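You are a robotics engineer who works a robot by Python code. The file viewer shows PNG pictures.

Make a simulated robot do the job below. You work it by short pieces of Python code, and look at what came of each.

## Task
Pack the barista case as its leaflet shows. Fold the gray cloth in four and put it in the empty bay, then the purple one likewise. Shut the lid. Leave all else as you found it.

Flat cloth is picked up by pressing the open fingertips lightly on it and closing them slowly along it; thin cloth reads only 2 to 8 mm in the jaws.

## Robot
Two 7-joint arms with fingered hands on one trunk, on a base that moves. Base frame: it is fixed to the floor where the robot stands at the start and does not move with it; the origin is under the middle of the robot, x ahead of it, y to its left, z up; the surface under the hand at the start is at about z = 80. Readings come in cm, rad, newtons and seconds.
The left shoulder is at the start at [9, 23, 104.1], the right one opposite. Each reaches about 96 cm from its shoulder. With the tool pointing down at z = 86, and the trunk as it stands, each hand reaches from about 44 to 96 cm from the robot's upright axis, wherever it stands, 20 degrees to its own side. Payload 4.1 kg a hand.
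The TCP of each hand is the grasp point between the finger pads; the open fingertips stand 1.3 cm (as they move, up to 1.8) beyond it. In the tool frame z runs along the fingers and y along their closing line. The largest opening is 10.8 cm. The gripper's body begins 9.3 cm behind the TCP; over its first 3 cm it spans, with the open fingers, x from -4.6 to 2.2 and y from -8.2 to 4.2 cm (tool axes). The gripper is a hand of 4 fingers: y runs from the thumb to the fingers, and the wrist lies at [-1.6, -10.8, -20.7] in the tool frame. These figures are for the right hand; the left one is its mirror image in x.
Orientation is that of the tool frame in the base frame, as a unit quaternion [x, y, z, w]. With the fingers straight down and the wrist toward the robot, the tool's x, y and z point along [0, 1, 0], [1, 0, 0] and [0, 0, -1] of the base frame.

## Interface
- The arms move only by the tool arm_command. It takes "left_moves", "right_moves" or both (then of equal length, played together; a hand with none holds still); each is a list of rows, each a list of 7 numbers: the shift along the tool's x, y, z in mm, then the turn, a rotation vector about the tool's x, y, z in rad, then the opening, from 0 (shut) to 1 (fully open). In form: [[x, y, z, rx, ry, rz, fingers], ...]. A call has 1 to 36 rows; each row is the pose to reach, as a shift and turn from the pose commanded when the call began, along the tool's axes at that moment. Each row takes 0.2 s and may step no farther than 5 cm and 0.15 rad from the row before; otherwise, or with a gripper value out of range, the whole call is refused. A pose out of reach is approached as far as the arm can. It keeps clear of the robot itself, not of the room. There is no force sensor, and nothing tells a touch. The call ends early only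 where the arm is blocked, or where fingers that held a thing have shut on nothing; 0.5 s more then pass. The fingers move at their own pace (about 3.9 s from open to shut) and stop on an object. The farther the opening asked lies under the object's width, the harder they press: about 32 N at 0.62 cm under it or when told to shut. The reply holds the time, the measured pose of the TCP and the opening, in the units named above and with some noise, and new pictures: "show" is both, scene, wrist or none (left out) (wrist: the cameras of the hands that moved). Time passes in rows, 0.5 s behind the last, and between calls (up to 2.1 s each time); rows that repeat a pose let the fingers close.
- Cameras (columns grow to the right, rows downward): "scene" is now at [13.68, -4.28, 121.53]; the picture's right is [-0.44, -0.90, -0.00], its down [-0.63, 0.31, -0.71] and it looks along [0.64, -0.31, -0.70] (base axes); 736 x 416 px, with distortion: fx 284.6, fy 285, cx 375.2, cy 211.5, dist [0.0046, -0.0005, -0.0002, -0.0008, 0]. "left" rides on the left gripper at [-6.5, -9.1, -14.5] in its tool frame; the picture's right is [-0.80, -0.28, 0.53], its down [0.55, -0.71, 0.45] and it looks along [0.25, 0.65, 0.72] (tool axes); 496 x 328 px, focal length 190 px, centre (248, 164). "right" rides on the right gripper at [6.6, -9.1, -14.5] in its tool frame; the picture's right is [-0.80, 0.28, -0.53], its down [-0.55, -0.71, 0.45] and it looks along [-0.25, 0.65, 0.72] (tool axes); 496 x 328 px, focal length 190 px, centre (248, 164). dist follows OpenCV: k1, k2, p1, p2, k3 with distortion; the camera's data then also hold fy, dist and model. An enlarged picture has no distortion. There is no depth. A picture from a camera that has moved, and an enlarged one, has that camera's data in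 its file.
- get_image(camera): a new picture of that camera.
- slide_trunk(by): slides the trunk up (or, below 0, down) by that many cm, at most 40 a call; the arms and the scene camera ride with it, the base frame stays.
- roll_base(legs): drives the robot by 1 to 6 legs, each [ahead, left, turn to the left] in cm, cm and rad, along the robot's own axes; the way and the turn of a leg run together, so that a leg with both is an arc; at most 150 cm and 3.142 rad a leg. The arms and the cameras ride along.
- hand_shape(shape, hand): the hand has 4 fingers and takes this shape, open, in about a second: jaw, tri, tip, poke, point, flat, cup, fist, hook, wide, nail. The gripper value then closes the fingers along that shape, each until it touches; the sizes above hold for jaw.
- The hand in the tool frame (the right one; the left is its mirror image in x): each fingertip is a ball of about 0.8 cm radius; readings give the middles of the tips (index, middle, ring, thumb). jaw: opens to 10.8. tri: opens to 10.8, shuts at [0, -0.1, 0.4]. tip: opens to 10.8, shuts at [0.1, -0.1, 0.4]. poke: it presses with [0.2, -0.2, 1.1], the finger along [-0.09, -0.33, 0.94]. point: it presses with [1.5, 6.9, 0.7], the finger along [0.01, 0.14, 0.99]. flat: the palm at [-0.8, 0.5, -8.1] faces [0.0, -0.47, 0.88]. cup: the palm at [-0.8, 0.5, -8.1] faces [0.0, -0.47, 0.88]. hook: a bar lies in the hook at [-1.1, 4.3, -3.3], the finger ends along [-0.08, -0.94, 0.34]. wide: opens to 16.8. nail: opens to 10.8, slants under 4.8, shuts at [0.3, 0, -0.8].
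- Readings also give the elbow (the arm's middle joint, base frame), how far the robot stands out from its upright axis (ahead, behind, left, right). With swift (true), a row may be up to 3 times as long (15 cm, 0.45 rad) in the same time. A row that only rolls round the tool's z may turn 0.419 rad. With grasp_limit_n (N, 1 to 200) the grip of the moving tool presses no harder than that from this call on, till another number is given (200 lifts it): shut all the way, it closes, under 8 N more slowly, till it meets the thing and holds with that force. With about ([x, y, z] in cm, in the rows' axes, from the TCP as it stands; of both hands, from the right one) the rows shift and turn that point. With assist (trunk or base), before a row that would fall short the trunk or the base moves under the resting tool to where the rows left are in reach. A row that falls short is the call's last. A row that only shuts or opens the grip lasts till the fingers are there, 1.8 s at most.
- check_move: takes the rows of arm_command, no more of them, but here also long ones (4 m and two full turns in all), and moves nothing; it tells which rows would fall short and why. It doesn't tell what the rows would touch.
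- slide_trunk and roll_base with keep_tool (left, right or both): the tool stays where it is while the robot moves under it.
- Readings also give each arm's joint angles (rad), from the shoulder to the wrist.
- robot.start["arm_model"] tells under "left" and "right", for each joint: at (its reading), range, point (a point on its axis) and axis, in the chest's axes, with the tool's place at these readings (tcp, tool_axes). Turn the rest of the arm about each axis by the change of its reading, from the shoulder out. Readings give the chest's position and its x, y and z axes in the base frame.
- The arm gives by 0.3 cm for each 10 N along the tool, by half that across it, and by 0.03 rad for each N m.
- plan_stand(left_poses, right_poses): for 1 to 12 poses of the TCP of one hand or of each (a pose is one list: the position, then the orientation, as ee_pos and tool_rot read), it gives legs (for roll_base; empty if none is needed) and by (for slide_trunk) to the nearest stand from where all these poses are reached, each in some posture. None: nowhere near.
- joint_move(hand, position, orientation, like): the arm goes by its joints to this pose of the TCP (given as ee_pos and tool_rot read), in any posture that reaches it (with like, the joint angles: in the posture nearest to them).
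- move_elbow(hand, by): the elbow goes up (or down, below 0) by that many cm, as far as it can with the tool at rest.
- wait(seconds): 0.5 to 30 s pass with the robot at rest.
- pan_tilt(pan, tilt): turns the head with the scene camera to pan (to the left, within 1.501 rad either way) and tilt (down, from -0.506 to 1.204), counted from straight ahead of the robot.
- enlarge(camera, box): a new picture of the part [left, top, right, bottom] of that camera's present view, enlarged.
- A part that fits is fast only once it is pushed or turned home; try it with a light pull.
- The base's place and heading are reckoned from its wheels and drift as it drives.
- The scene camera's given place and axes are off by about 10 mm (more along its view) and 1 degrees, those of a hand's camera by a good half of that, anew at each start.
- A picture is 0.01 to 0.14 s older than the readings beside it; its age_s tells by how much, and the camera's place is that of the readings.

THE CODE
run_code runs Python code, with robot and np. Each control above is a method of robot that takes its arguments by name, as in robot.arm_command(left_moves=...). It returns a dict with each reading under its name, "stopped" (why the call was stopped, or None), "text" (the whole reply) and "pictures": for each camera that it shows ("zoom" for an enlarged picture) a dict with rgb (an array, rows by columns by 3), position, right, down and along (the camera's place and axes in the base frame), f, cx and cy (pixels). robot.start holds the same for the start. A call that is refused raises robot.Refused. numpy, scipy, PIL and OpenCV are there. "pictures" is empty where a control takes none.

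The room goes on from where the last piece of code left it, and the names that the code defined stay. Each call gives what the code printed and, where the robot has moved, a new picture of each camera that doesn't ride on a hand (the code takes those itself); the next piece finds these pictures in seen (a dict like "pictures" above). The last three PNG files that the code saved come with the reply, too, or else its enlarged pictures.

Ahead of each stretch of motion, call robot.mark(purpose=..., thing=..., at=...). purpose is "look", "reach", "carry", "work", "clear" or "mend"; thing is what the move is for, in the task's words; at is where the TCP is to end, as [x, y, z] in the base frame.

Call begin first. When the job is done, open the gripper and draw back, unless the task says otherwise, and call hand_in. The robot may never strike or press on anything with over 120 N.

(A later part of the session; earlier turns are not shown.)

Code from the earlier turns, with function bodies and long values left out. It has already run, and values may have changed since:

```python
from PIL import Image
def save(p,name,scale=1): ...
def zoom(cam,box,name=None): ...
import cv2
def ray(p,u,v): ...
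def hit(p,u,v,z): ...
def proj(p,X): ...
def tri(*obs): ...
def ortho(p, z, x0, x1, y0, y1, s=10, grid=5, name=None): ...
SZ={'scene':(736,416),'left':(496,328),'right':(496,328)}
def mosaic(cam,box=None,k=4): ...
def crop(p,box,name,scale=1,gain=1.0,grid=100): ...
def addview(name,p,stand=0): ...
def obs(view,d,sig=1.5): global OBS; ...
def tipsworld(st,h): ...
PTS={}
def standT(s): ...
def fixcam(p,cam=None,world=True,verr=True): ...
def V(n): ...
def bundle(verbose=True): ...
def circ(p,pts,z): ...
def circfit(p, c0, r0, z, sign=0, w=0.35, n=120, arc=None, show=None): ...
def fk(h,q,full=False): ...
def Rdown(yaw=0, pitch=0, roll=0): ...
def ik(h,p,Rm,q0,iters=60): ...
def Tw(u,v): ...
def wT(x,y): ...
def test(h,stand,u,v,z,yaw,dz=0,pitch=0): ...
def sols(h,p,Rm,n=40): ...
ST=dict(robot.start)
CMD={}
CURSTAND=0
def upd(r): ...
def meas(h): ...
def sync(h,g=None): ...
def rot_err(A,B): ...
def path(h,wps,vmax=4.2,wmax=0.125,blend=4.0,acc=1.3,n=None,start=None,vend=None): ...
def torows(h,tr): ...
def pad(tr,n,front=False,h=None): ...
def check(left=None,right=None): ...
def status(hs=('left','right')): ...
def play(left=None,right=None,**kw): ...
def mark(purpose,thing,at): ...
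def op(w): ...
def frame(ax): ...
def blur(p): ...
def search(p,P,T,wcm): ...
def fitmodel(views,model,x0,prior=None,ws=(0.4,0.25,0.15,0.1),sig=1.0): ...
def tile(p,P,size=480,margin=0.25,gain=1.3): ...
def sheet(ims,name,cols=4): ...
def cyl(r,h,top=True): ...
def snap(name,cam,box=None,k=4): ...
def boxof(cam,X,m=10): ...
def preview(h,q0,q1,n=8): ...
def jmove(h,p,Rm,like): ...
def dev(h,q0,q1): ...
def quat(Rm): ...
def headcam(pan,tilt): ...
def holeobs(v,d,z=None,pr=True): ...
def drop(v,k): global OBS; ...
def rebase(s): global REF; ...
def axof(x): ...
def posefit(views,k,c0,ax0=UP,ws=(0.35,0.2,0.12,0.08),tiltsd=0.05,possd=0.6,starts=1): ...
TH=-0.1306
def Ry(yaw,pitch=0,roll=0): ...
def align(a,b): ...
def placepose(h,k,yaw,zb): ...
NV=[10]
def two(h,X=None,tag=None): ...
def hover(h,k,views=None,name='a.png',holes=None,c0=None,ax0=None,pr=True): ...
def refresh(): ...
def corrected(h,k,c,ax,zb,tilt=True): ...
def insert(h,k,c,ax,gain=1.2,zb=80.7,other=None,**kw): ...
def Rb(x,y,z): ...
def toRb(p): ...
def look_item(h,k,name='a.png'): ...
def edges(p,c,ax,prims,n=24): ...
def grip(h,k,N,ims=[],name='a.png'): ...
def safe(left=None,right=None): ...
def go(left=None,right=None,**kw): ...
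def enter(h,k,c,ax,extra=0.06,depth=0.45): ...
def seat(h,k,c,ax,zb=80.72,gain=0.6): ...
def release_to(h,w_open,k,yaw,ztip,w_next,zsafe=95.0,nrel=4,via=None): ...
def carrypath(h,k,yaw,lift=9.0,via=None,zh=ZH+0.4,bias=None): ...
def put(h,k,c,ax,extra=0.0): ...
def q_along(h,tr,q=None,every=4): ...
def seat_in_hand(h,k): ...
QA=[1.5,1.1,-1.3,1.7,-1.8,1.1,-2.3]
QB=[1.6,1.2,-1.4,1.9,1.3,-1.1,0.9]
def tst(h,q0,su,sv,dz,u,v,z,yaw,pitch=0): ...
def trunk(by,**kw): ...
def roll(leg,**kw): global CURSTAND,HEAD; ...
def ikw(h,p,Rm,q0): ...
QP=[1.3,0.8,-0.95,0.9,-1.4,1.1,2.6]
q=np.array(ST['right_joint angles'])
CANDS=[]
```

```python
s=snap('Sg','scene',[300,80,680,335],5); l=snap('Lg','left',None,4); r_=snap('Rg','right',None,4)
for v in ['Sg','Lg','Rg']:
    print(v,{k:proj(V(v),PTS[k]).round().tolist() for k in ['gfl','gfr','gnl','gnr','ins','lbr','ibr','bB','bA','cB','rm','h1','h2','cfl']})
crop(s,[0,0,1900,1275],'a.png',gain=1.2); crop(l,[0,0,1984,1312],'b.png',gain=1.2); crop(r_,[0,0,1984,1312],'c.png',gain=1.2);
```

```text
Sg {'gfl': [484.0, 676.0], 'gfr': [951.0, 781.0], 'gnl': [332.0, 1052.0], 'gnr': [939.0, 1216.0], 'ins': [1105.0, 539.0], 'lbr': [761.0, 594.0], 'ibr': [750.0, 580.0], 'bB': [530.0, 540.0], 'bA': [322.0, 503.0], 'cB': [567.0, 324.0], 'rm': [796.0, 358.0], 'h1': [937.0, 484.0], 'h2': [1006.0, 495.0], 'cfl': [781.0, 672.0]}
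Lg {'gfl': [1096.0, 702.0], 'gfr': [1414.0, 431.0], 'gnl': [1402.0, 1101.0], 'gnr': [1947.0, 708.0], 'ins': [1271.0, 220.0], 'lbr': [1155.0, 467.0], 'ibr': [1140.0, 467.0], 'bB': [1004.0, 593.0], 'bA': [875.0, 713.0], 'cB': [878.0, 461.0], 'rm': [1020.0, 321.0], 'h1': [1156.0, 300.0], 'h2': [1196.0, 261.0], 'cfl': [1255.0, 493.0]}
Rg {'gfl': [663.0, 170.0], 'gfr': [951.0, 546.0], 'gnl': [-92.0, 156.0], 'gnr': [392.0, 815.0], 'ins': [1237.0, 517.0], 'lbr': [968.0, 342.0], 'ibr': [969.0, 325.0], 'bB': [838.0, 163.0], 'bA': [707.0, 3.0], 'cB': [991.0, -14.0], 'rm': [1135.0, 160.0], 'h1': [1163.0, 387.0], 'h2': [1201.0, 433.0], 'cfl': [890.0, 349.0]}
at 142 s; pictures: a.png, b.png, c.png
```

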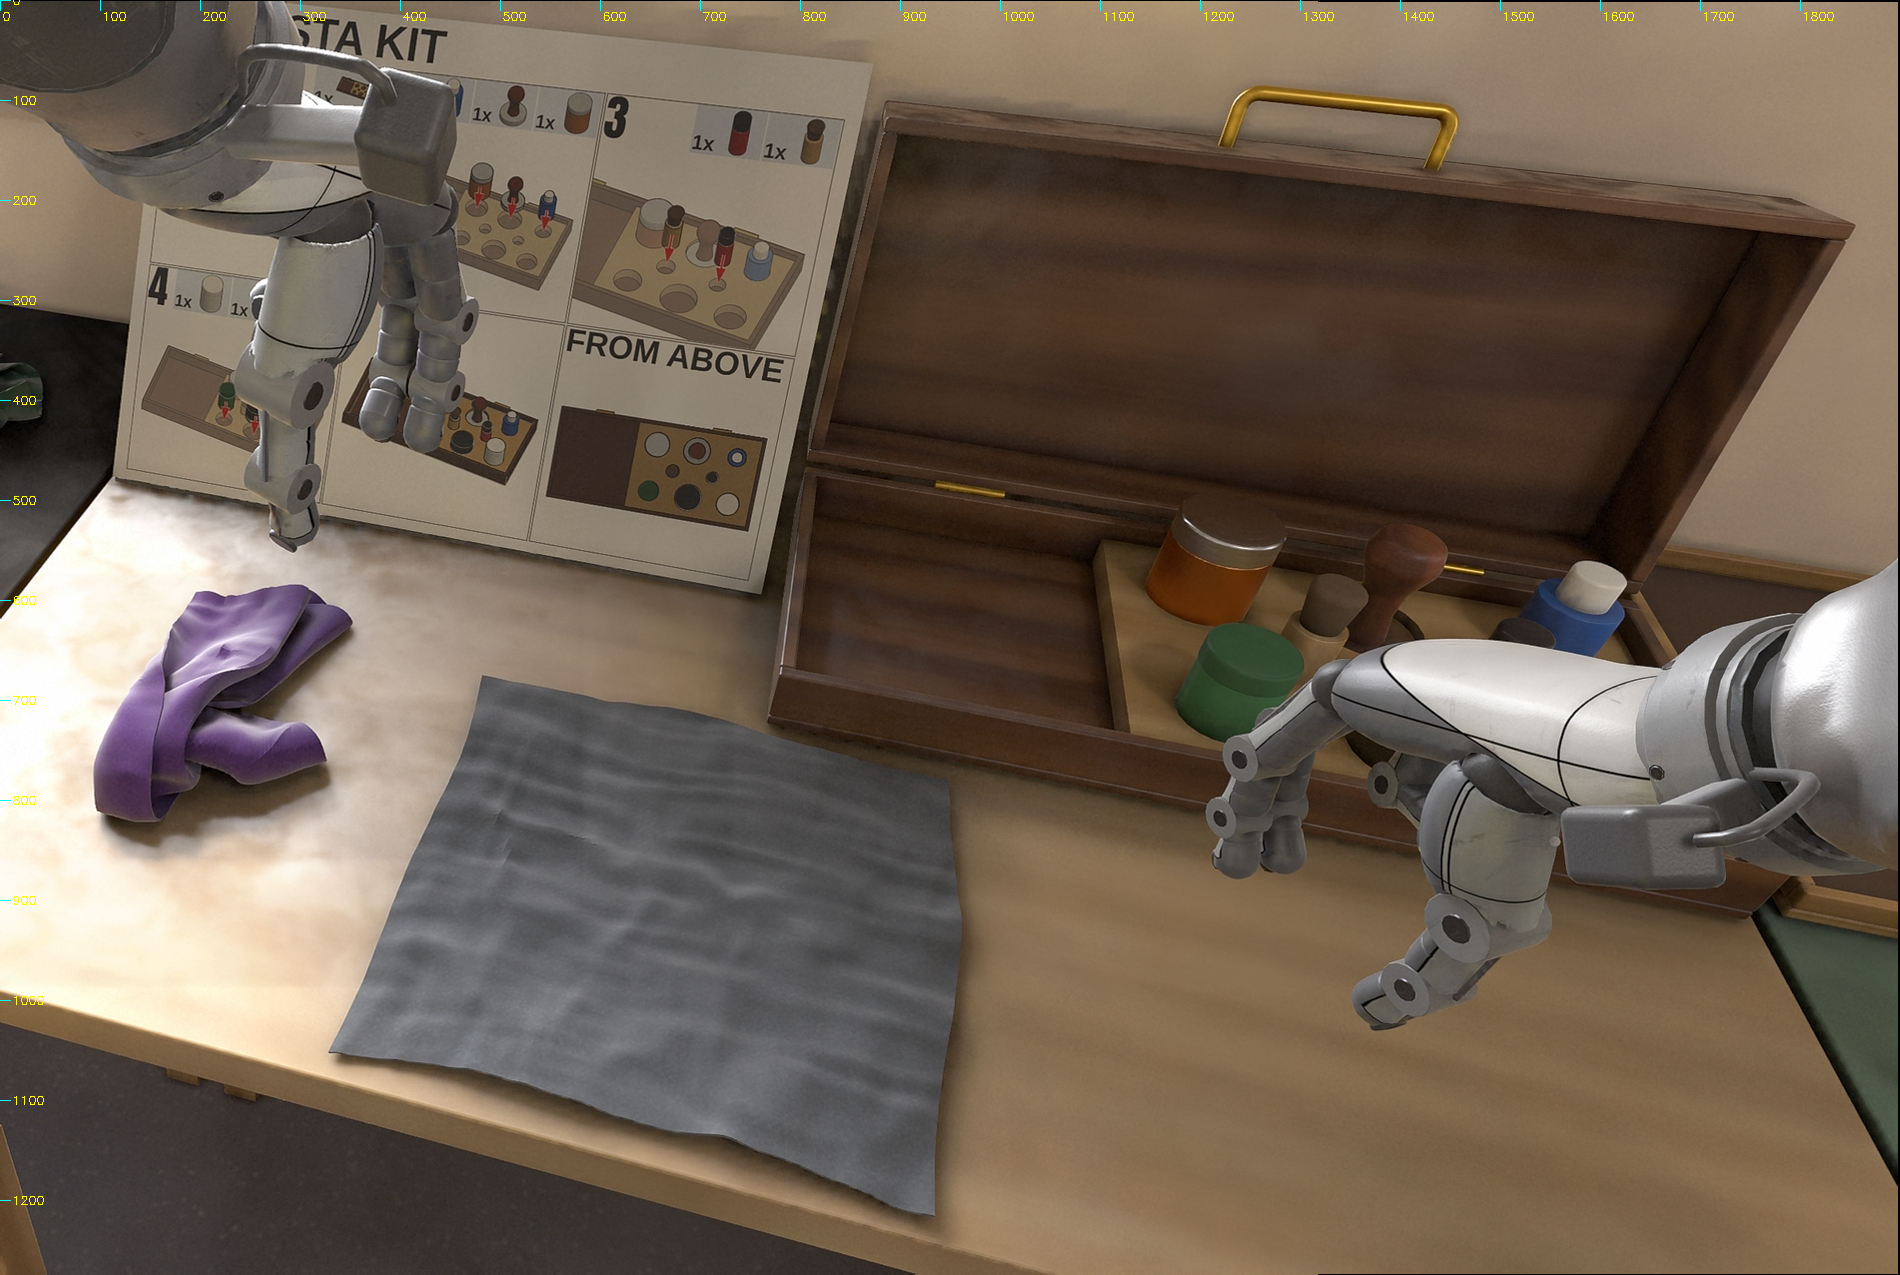

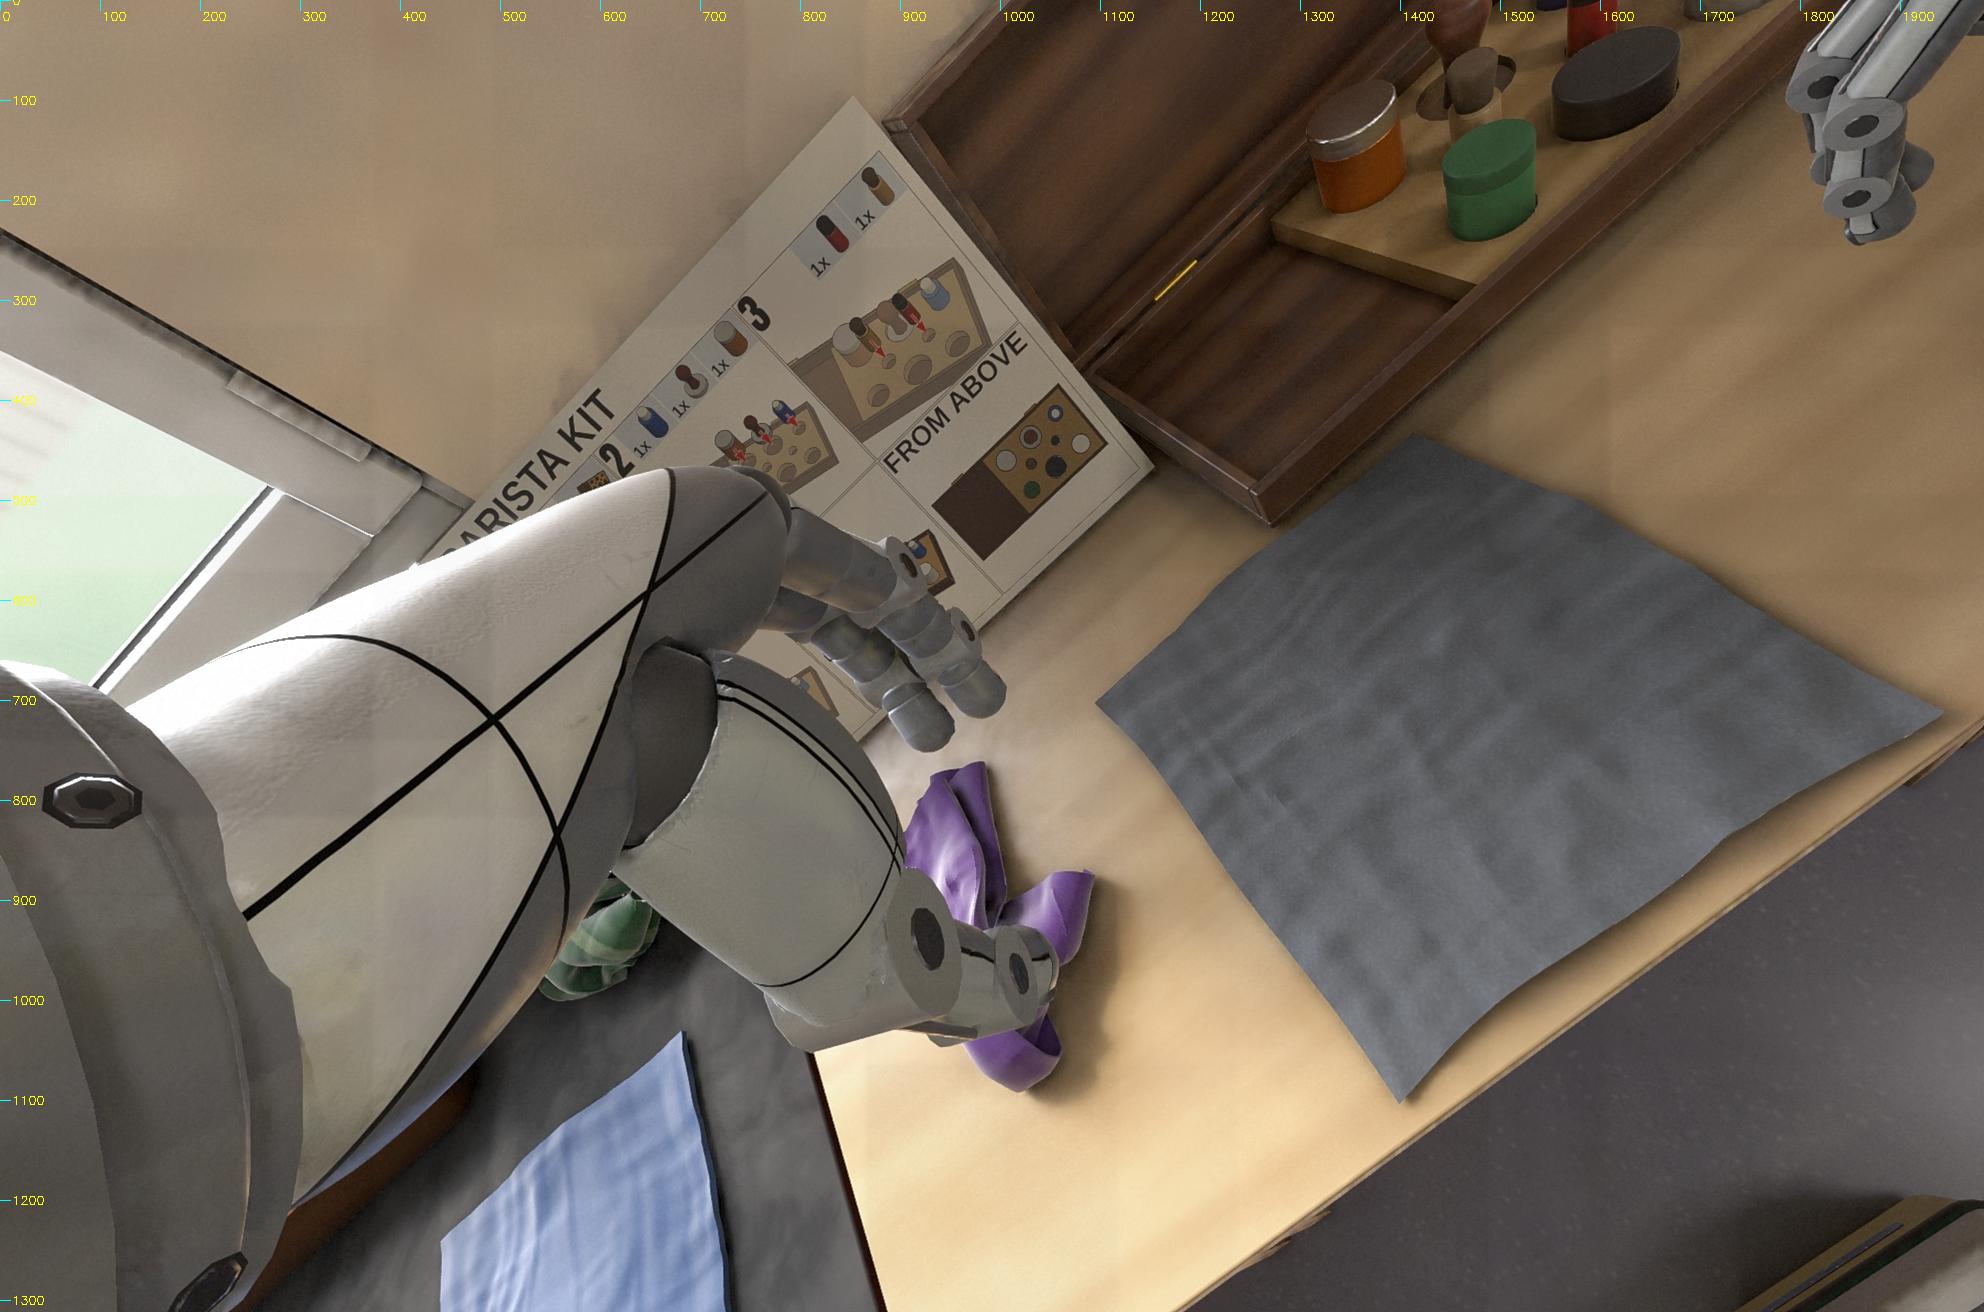

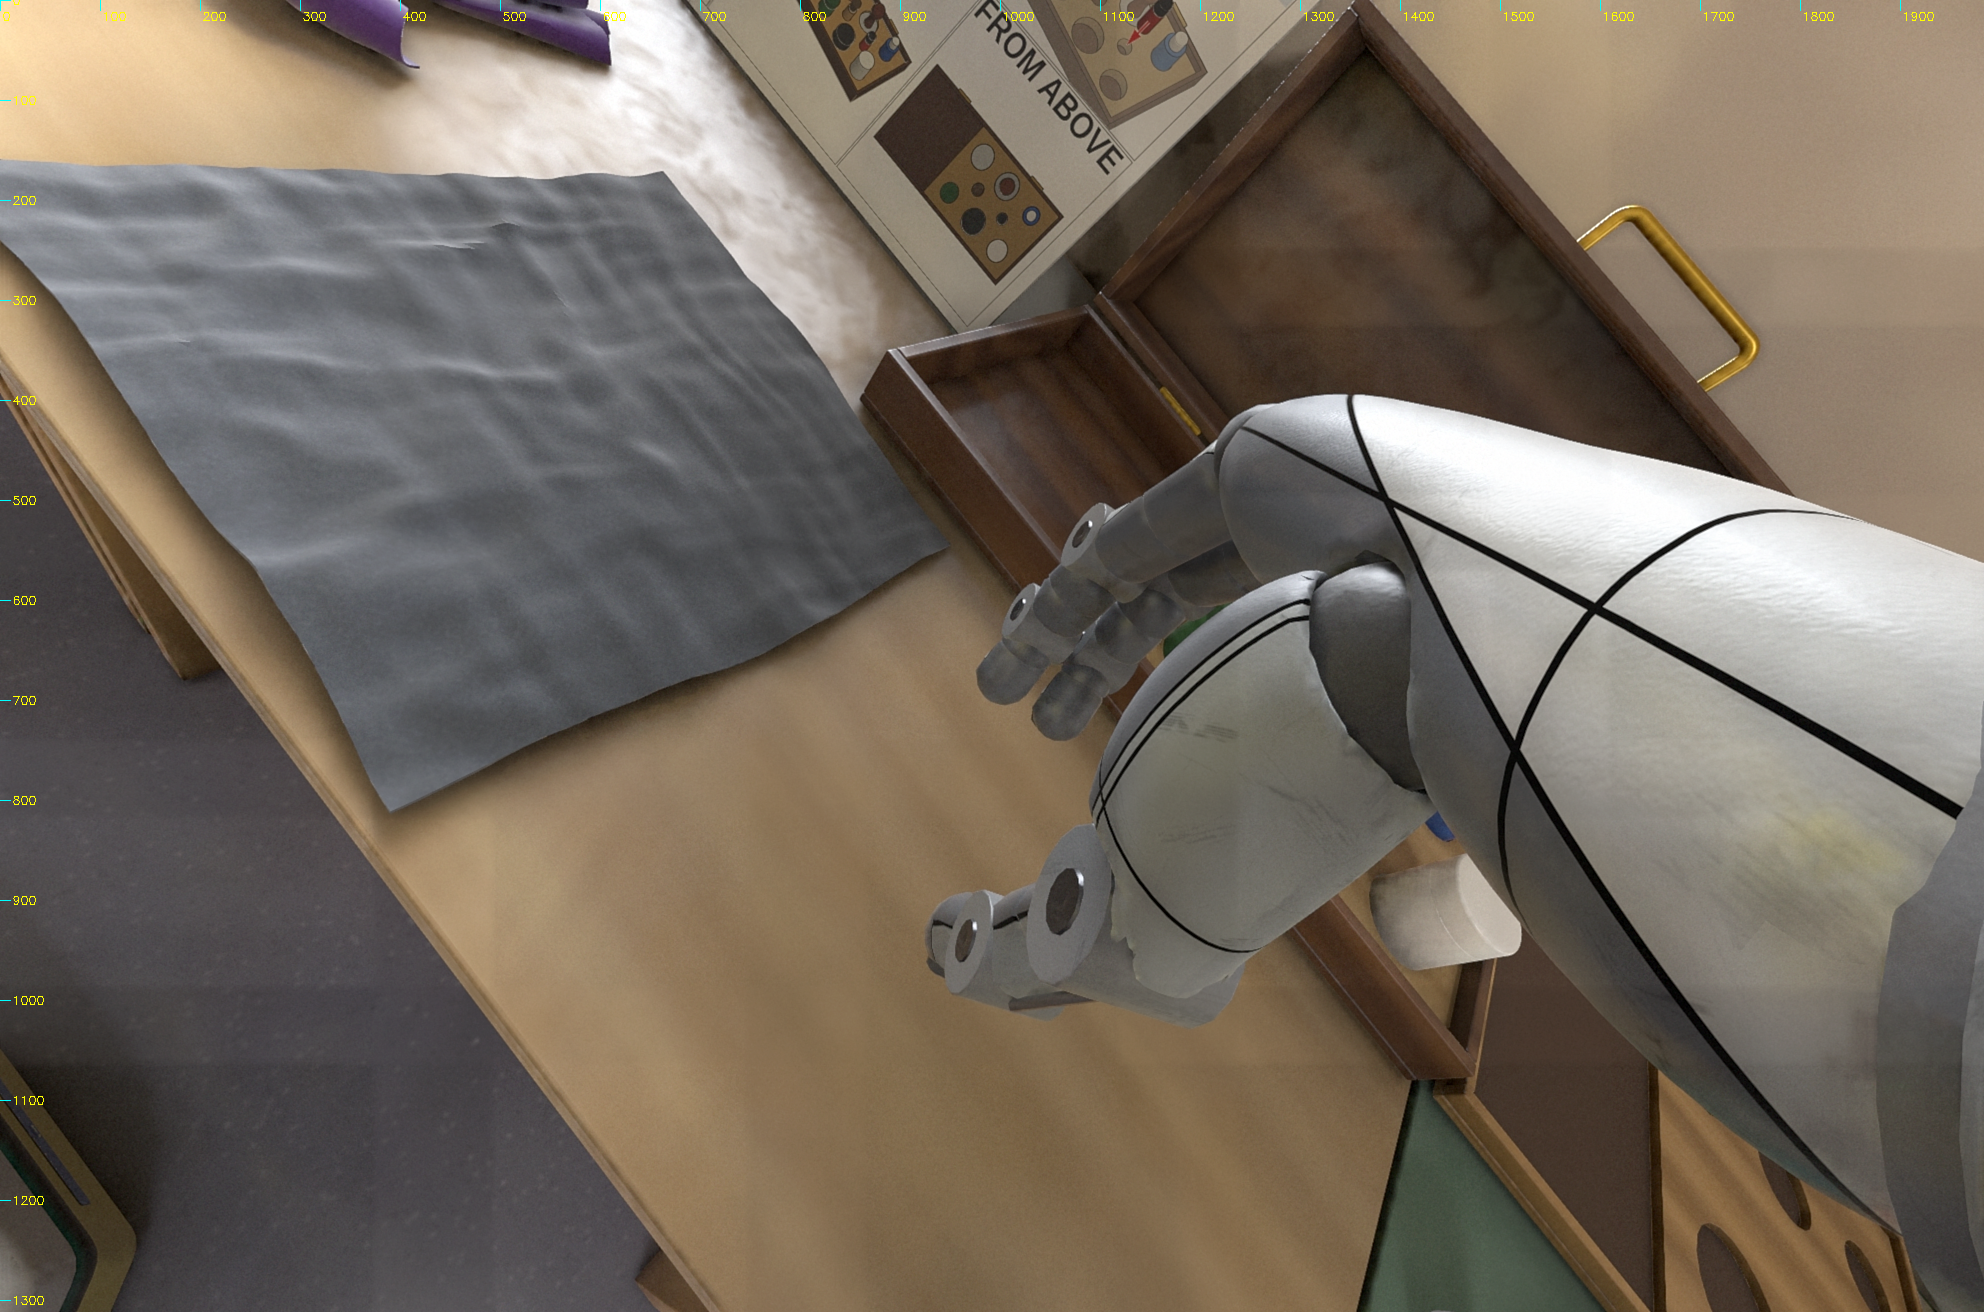

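```python
rebase(CURSTAND)
def T3(u,v,z): return np.r_[Tw(u,v),z]
def RT(yaw,pitch=0,roll=0): return Rdown(TH+yaw,pitch,roll)
def toT(p): return np.r_[wT(p[0],p[1]),p[2]]
BIAS={'left':np.array([-0.1,0.15,0.25]),'right':np.array([0.0,0.0,0.05])}
GL=T3(43.5,-14.9,83.0); GRr=T3(43.2,-34.1,83.0)
tL=path('left',[(GL+[0,0,5]-BIAS['left'],RT(-0.25),op(3.8)),(GL-BIAS['left'],None,None,2.5)])
tR=path('right',[(GRr+[0,0,4]-BIAS['right'],RT(0.25),op(3.8)),(GRr-BIAS['right'],None,None,2.5)])
mark('reach','gray cloth',GRr); go(left=tL,right=tR)
def tipsT(h): return np.array([toT(x) for x in tipsworld(ST,h)])[[0,1,3]].round(2)
print(tipsT('left'),tipsT('right'))
def orthoT(p,z,u0,u1,v0,v1,s=20,name=None,grid=5,gain=1.2,marks=None):
    H=int((u1-u0)*s);W=int((v1-v0)*s); us=u1-np.arange(H)/s; vs=v1-np.arange(W)/s
    U,Vv=np.meshgrid(us,vs,indexing='ij'); X=np.stack([U*np.cos(TH)-Vv*np.sin(TH),U*np.sin(TH)+Vv*np.cos(TH),np.full((H,W),z)],-1)
    uv=proj(p,X).astype('float32'); im=cv2.remap((255*(p['rgb']/255.)**(1/gain)).astype('uint8'),uv[...,0],uv[...,1],cv2.INTER_CUBIC); ov=im.copy()
    gu=np.arange(np.ceil(u0/grid)*grid,u1,grid); gv=np.arange(np.ceil(v0/grid)*grid,v1,grid)
    for x in gu: cv2.line(ov,(0,int((u1-x)*s)),(W,int((u1-x)*s)),(0,255,255),1)
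    for y in gv: cv2.line(ov,(int((v1-y)*s),0),(int((v1-y)*s),H),(0,255,255),1)
    im=cv2.addWeighted(ov,0.25,im,0.75,0)
    for x in gu: cv2.putText(im,'%g'%x,(0,int((u1-x)*s)),0,0.45,(255,255,0),1)
    for y in gv: cv2.putText(im,'%g'%y,(int((v1-y)*s),12),0,0.45,(255,255,0),1)
    for m in marks or []: cv2.circle(im,(int((v1-m[1])*s),int((u1-m[0])*s)),int(0.8*s),(255,0,0),1,cv2.LINE_AA)
    if name: Image.fromarray(im).save(name)
    return im
def look(box=(330,170,540,335),k=6,hands=('left','right'),wk=2):
    NV[0]+=1; n=NV[0]; out={}
    out['s']=snap('S%d'%n,'scene',list(box),k); crop(out['s'],[0,0,out['s']['rgb'].shape[1],out['s']['rgb'].shape[0]],'a.png',gain=1.25)
    ims=[]
    for h in hands:
        out[h[0]]=snap(h[0].upper()+str(n),h,None,wk); w=out[h[0]]; ims.append(crop(w,[0,0,w['rgb'].shape[1],w['rgb'].shape[0]],None,gain=1.25))
    if ims: sheet(ims,'b.png',len(ims))
    print('views',n); return out
o=look()
```

```text
left [ 41.23 -20.46  82.94] dp [-0.06  0.13  0.19] dr [0.0017 0.0011 0.0008] w 3.7 q [ 1.32  0.97 -1.4   2.16 -2.34  1.21 -1.76] elb [33.9, 16.8, 113.9]
right [ 38.39 -39.46  83.  ] dp [-0.   -0.02  0.05] dr [ 0.0012  0.0043 -0.0006] w 3.7 q [ 1.22  0.96 -1.62  2.4   0.47 -1.32  1.68] elb [21.2, -75.2, 110.0]
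[[ 45.94 -16.44  82.4 ]
 [ 46.35 -14.74  82.52]
 [ 41.01 -14.11  82.67]] [[ 45.56 -32.6   82.47]
 [ 46.07 -34.41  82.55]
 [ 40.67 -35.    82.78]]
views 47
at 145 s; pictures: scene, a.png, b.png
```

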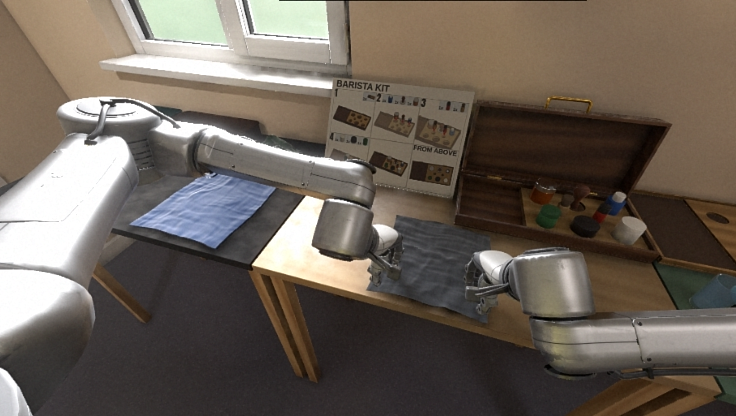

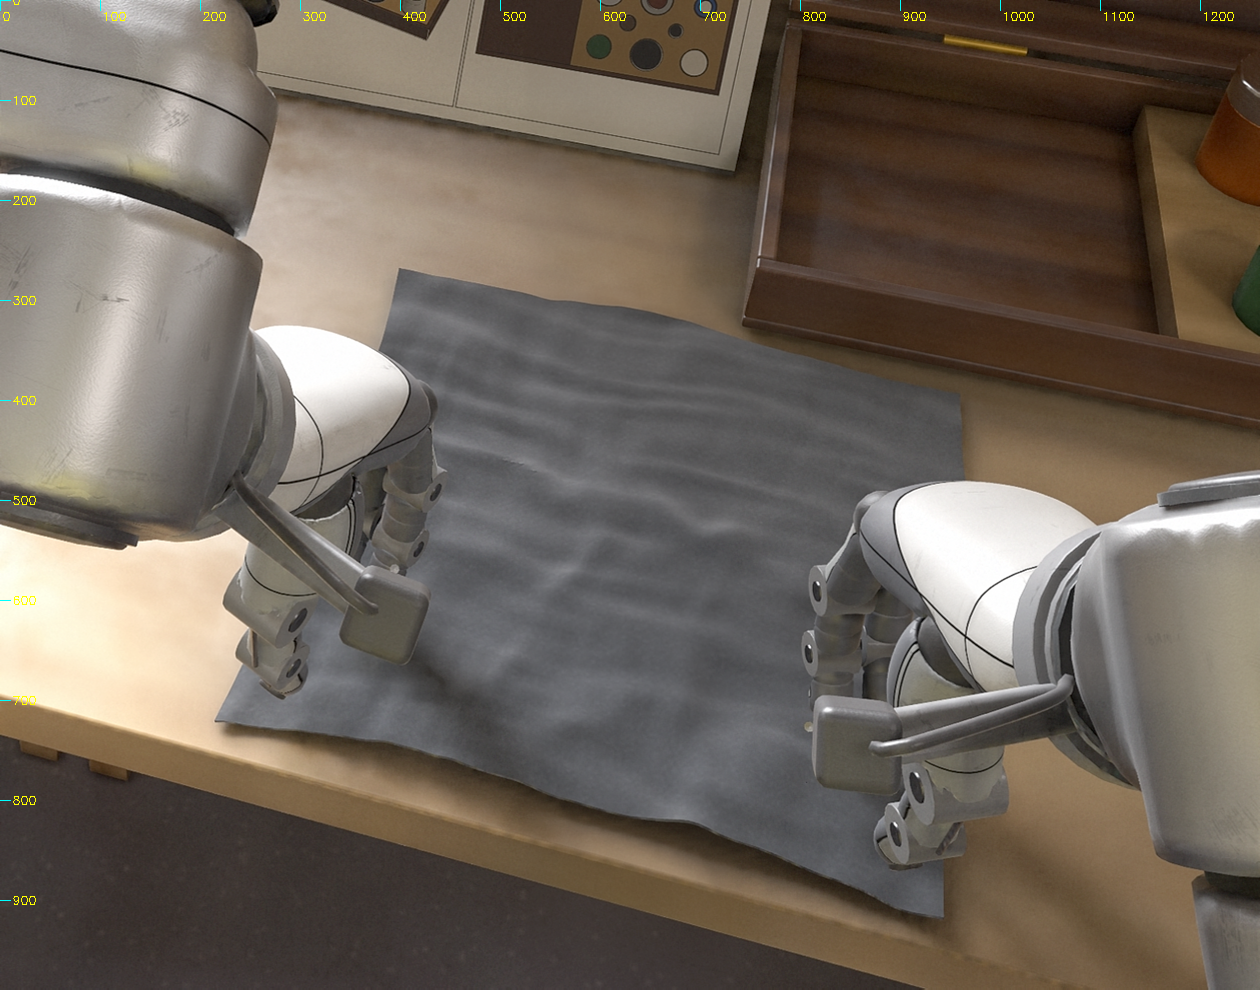

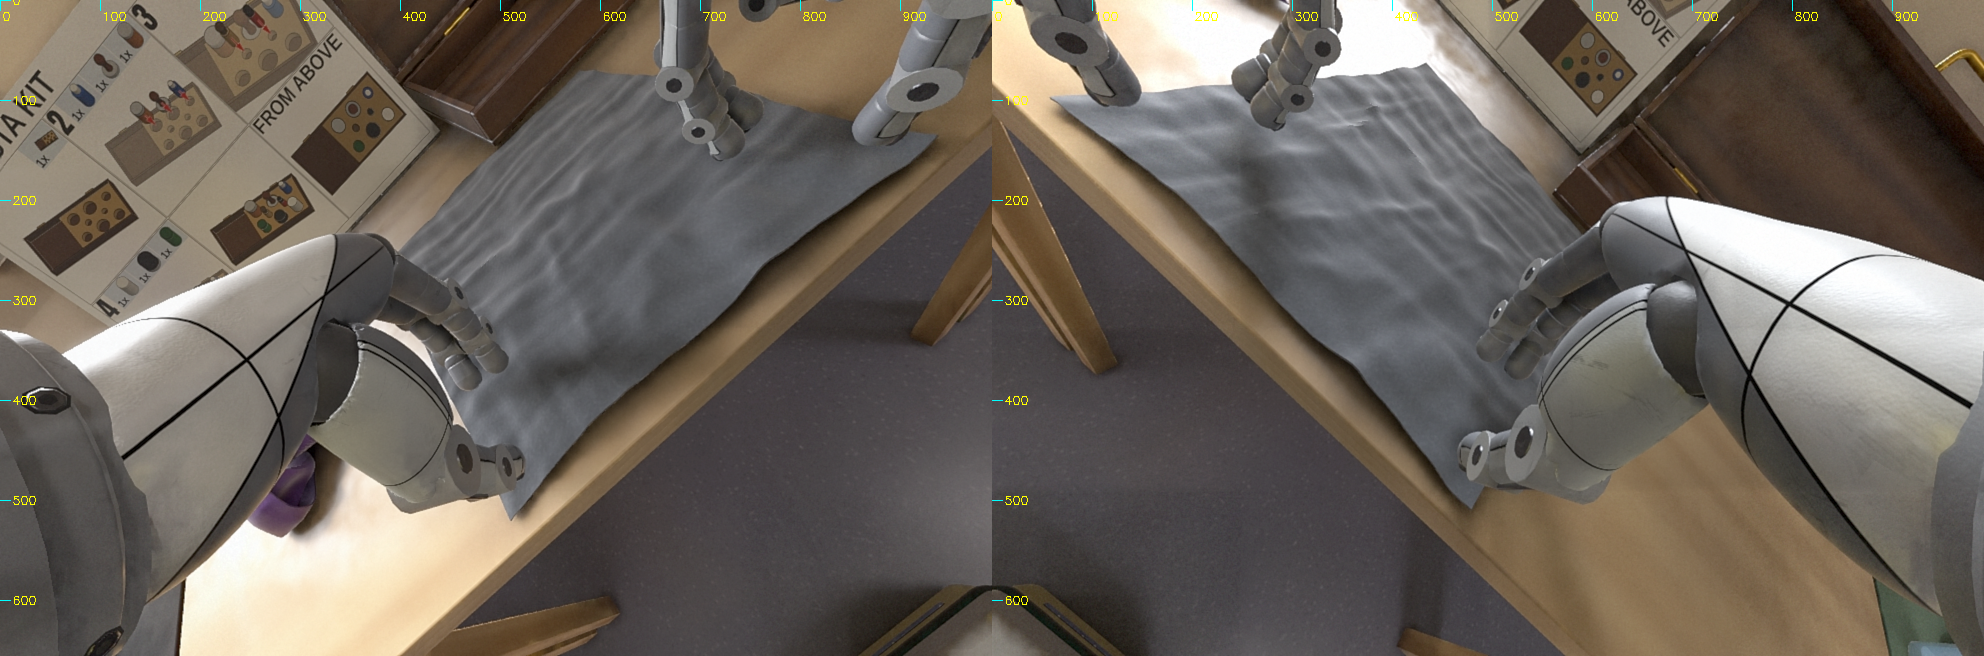

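```python
def dT(du,dv,dz): return np.r_[Tw(du,dv),dz]
tL=path('left',[(CMD['left'][0]+dT(-0.3,0,-1.75),RT(-0.25,0.04),None,0.6)])
tR=path('right',[(CMD['right'][0]+dT(-0.3,0,-1.8),RT(0.25,0.045),None,0.6)])
mark('reach','gray cloth',tR[-1][0]); go(left=tL,right=tR)
print(tipsT('left'),tipsT('right'))
o=look(wk=3)
```

```text
left [ 40.87 -20.45  81.39] dp [-0.12  0.1   0.39] dr [ 0.0007  0.001  -0.0009] w 3.73 q [ 1.27  0.96 -1.41  2.18 -2.44  1.22 -1.71] elb [33.8, 16.9, 112.5]
right [ 38.05 -39.42  81.4 ] dp [-0.04 -0.02  0.25] dr [0.0026 0.0055 0.001 ] w 3.73 q [ 1.17  0.94 -1.66  2.39  0.34 -1.32  1.71] elb [20.8, -75.3, 108.3]
[[ 45.6  -16.49  80.96]
 [ 46.01 -14.79  81.07]
 [ 40.67 -14.14  81.02]] [[ 45.23 -32.59  80.99]
 [ 45.75 -34.41  81.07]
 [ 40.4  -34.95  81.  ]]
views 48
at 146 s; pictures: scene, a.png
```

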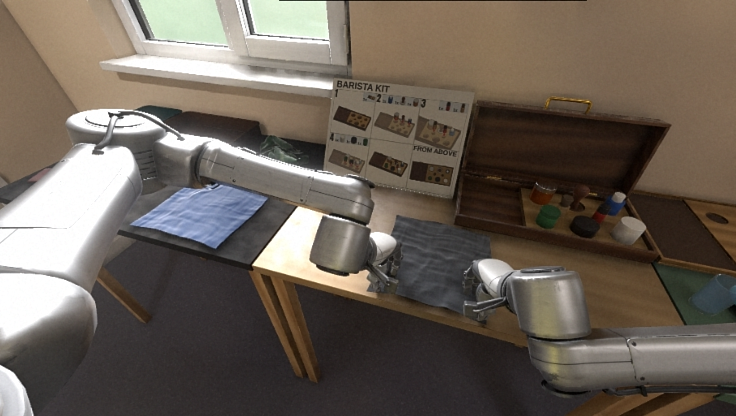

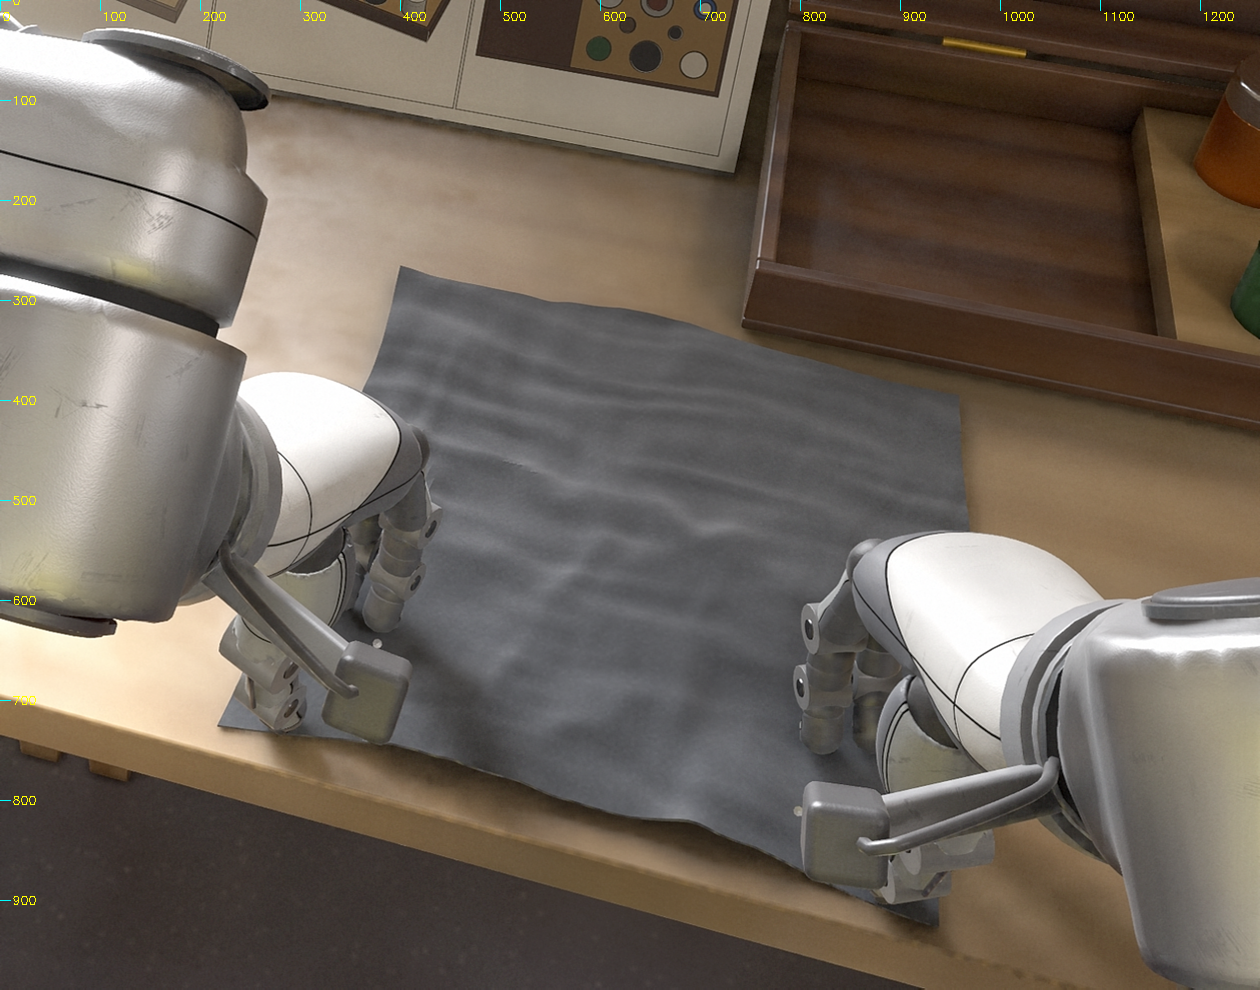

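```python
def closing(h,n=12,shift=(0,0,0),g1=0.0,hold=2):
    p,Rm,g=CMD[h]; return [(p+np.array(shift)*t,Rm,g+(g1-g)*t) for t in np.linspace(0,1,n+1)[1:]]+[(p+np.array(shift),Rm,g1)]*hold
mark('work','gray cloth',CMD['right'][0])
play(left=closing('left',shift=dT(0.3,0,-0.05)),right=closing('right',shift=dT(0.3,0,-0.05)),grasp_limit_n=14)
print(tipsT('left'),tipsT('right'))
o=look()
```

```text
left [ 41.17 -20.5   81.29] dp [-0.12  0.09  0.34] dr [0.0007 0.001  0.0008] w 0.0 q [ 1.27  0.96 -1.41  2.17 -2.44  1.21 -1.72] elb [33.8, 16.8, 112.4]
right [ 38.33 -39.4   81.22] dp [-0.06  0.04  0.12] dr [ 0.0028  0.0027 -0.0005] w 0.59 q [ 1.17  0.94 -1.66  2.38  0.34 -1.31  1.71] elb [20.8, -75.3, 108.2]
[[ 43.62 -16.06  80.86]
 [ 43.5  -13.8   81.1 ]
 [ 43.4  -15.14  81.04]] [[ 43.73 -32.95  80.99]
 [ 44.04 -34.85  81.03]
 [ 42.7  -34.05  81.13]]
views 49
at 153 s; pictures: scene, a.png, b.png
```

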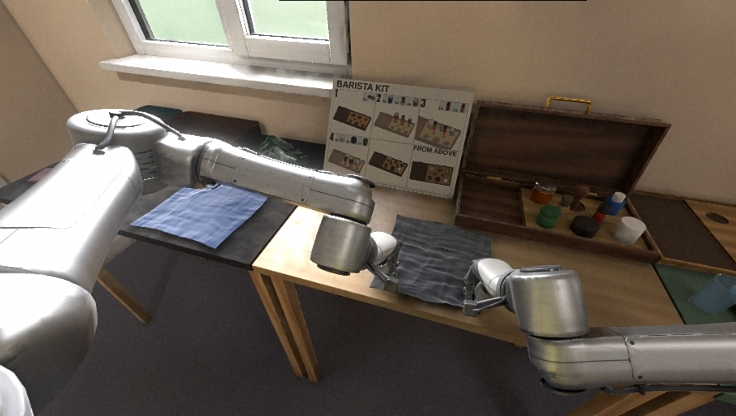

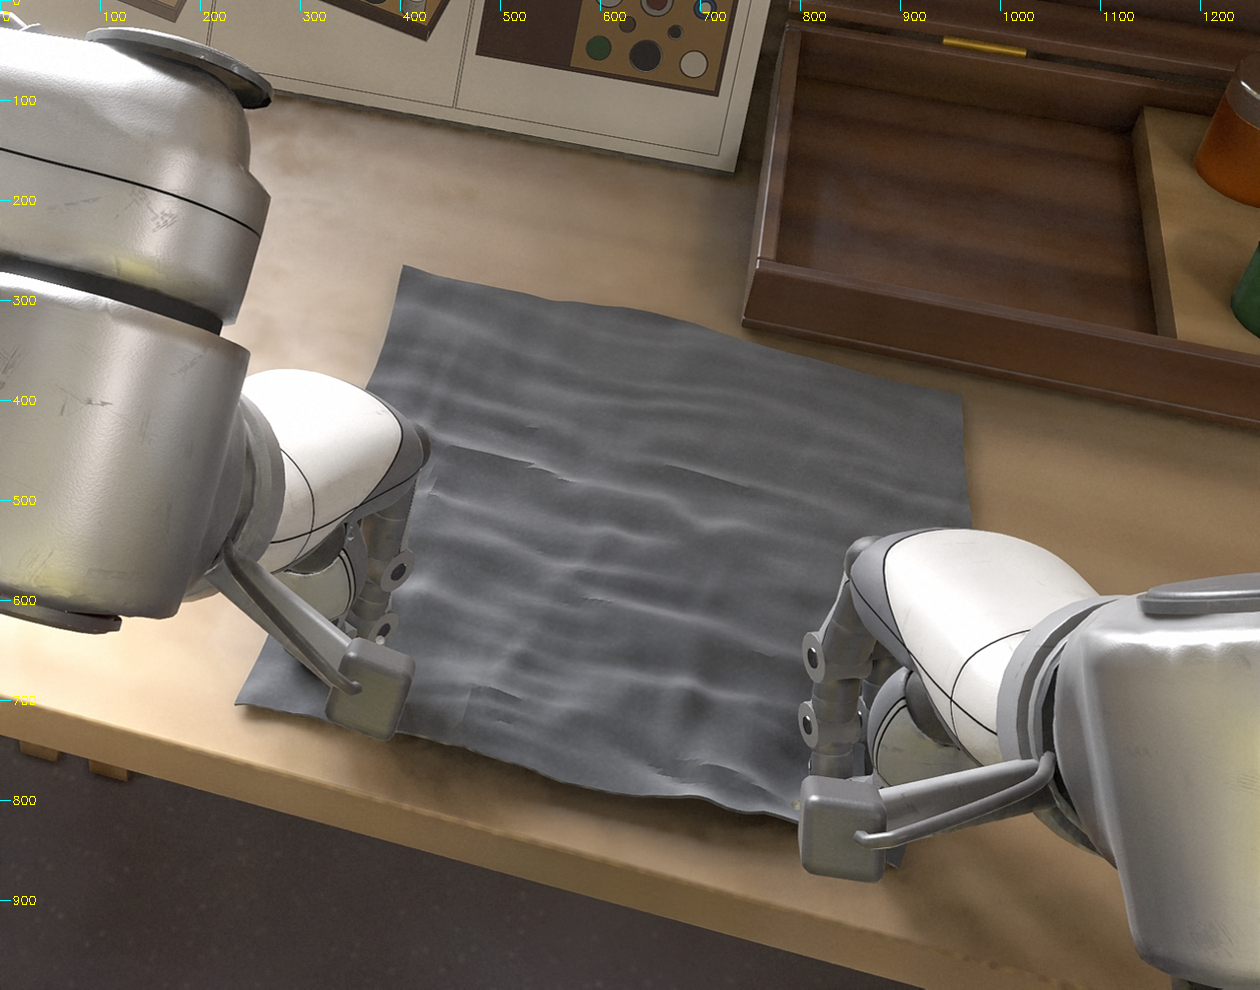

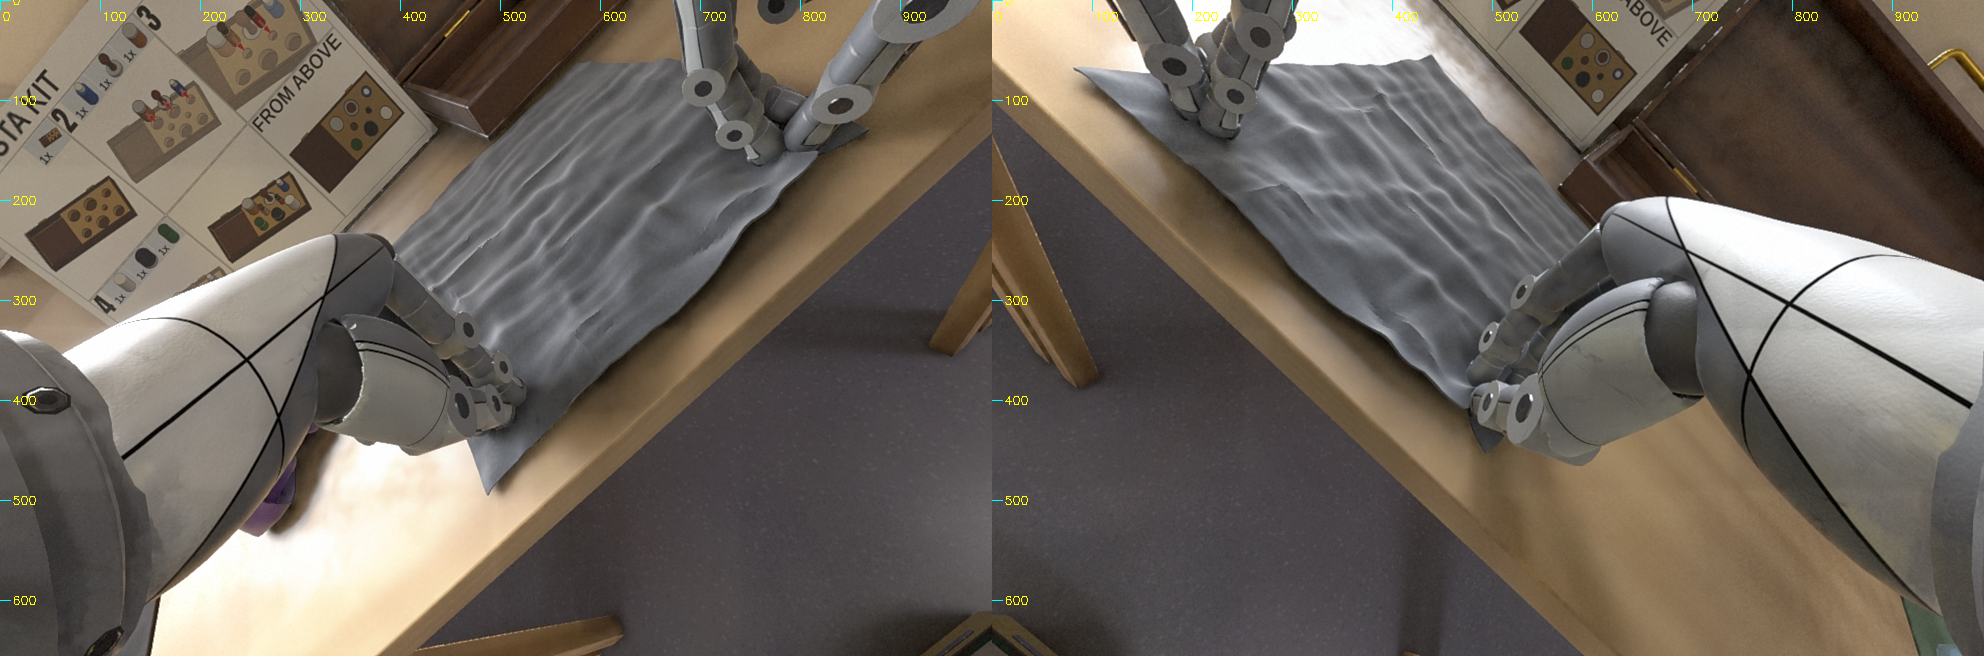

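```python
def near(cam,X,half=5.0,size=600):
    p=fixcam(robot.get_image(camera=cam)['pictures'][cam],cam); uv=proj(p,X); d=(np.array(X)-p['position'])@p['along']; r=half*p['f']/d; W,H=SZ[cam]
    box=[max(0,uv[0]-r),max(0,uv[1]-r),min(W,uv[0]+r),min(H,uv[1]+r)]
    z=robot.enlarge(camera=cam,box=[float(b) for b in box])['pictures']['zoom']; z['cam']=cam; z=fixcam(z,cam)
    c=proj(z,X); s=size/(2*half*z['f']/d); M=np.array([[s,0,size/2-s*c[0]],[0,s,size/2-s*c[1]]])
    return cv2.warpAffine((255*(z['rgb']/255.)**(1/1.4)).astype('uint8'),M,(size,size),flags=cv2.INTER_CUBIC)
pl,pr=meas('left')[0],meas('right')[0]
sheet([near('left',pl),near('right',pl),near('scene',pl,6),near('right',pr),near('left',pr),near('scene',pr,6)],'a.png',3)
print(ST['left_fingertips'],ST['right_fingertips'])
```

```text
[[-1.03, 0.38, 0.44], [1.13, -0.28, 0.18], [2.7, -0.6, -7.02], [-0.19, -0.05, 0.25]] [[0.94, 0.84, 0.27], [-0.98, 0.68, 0.22], [-2.66, -0.4, -7.09], [0.13, -0.42, 0.07]]
at 153 s; pictures: a.png
```

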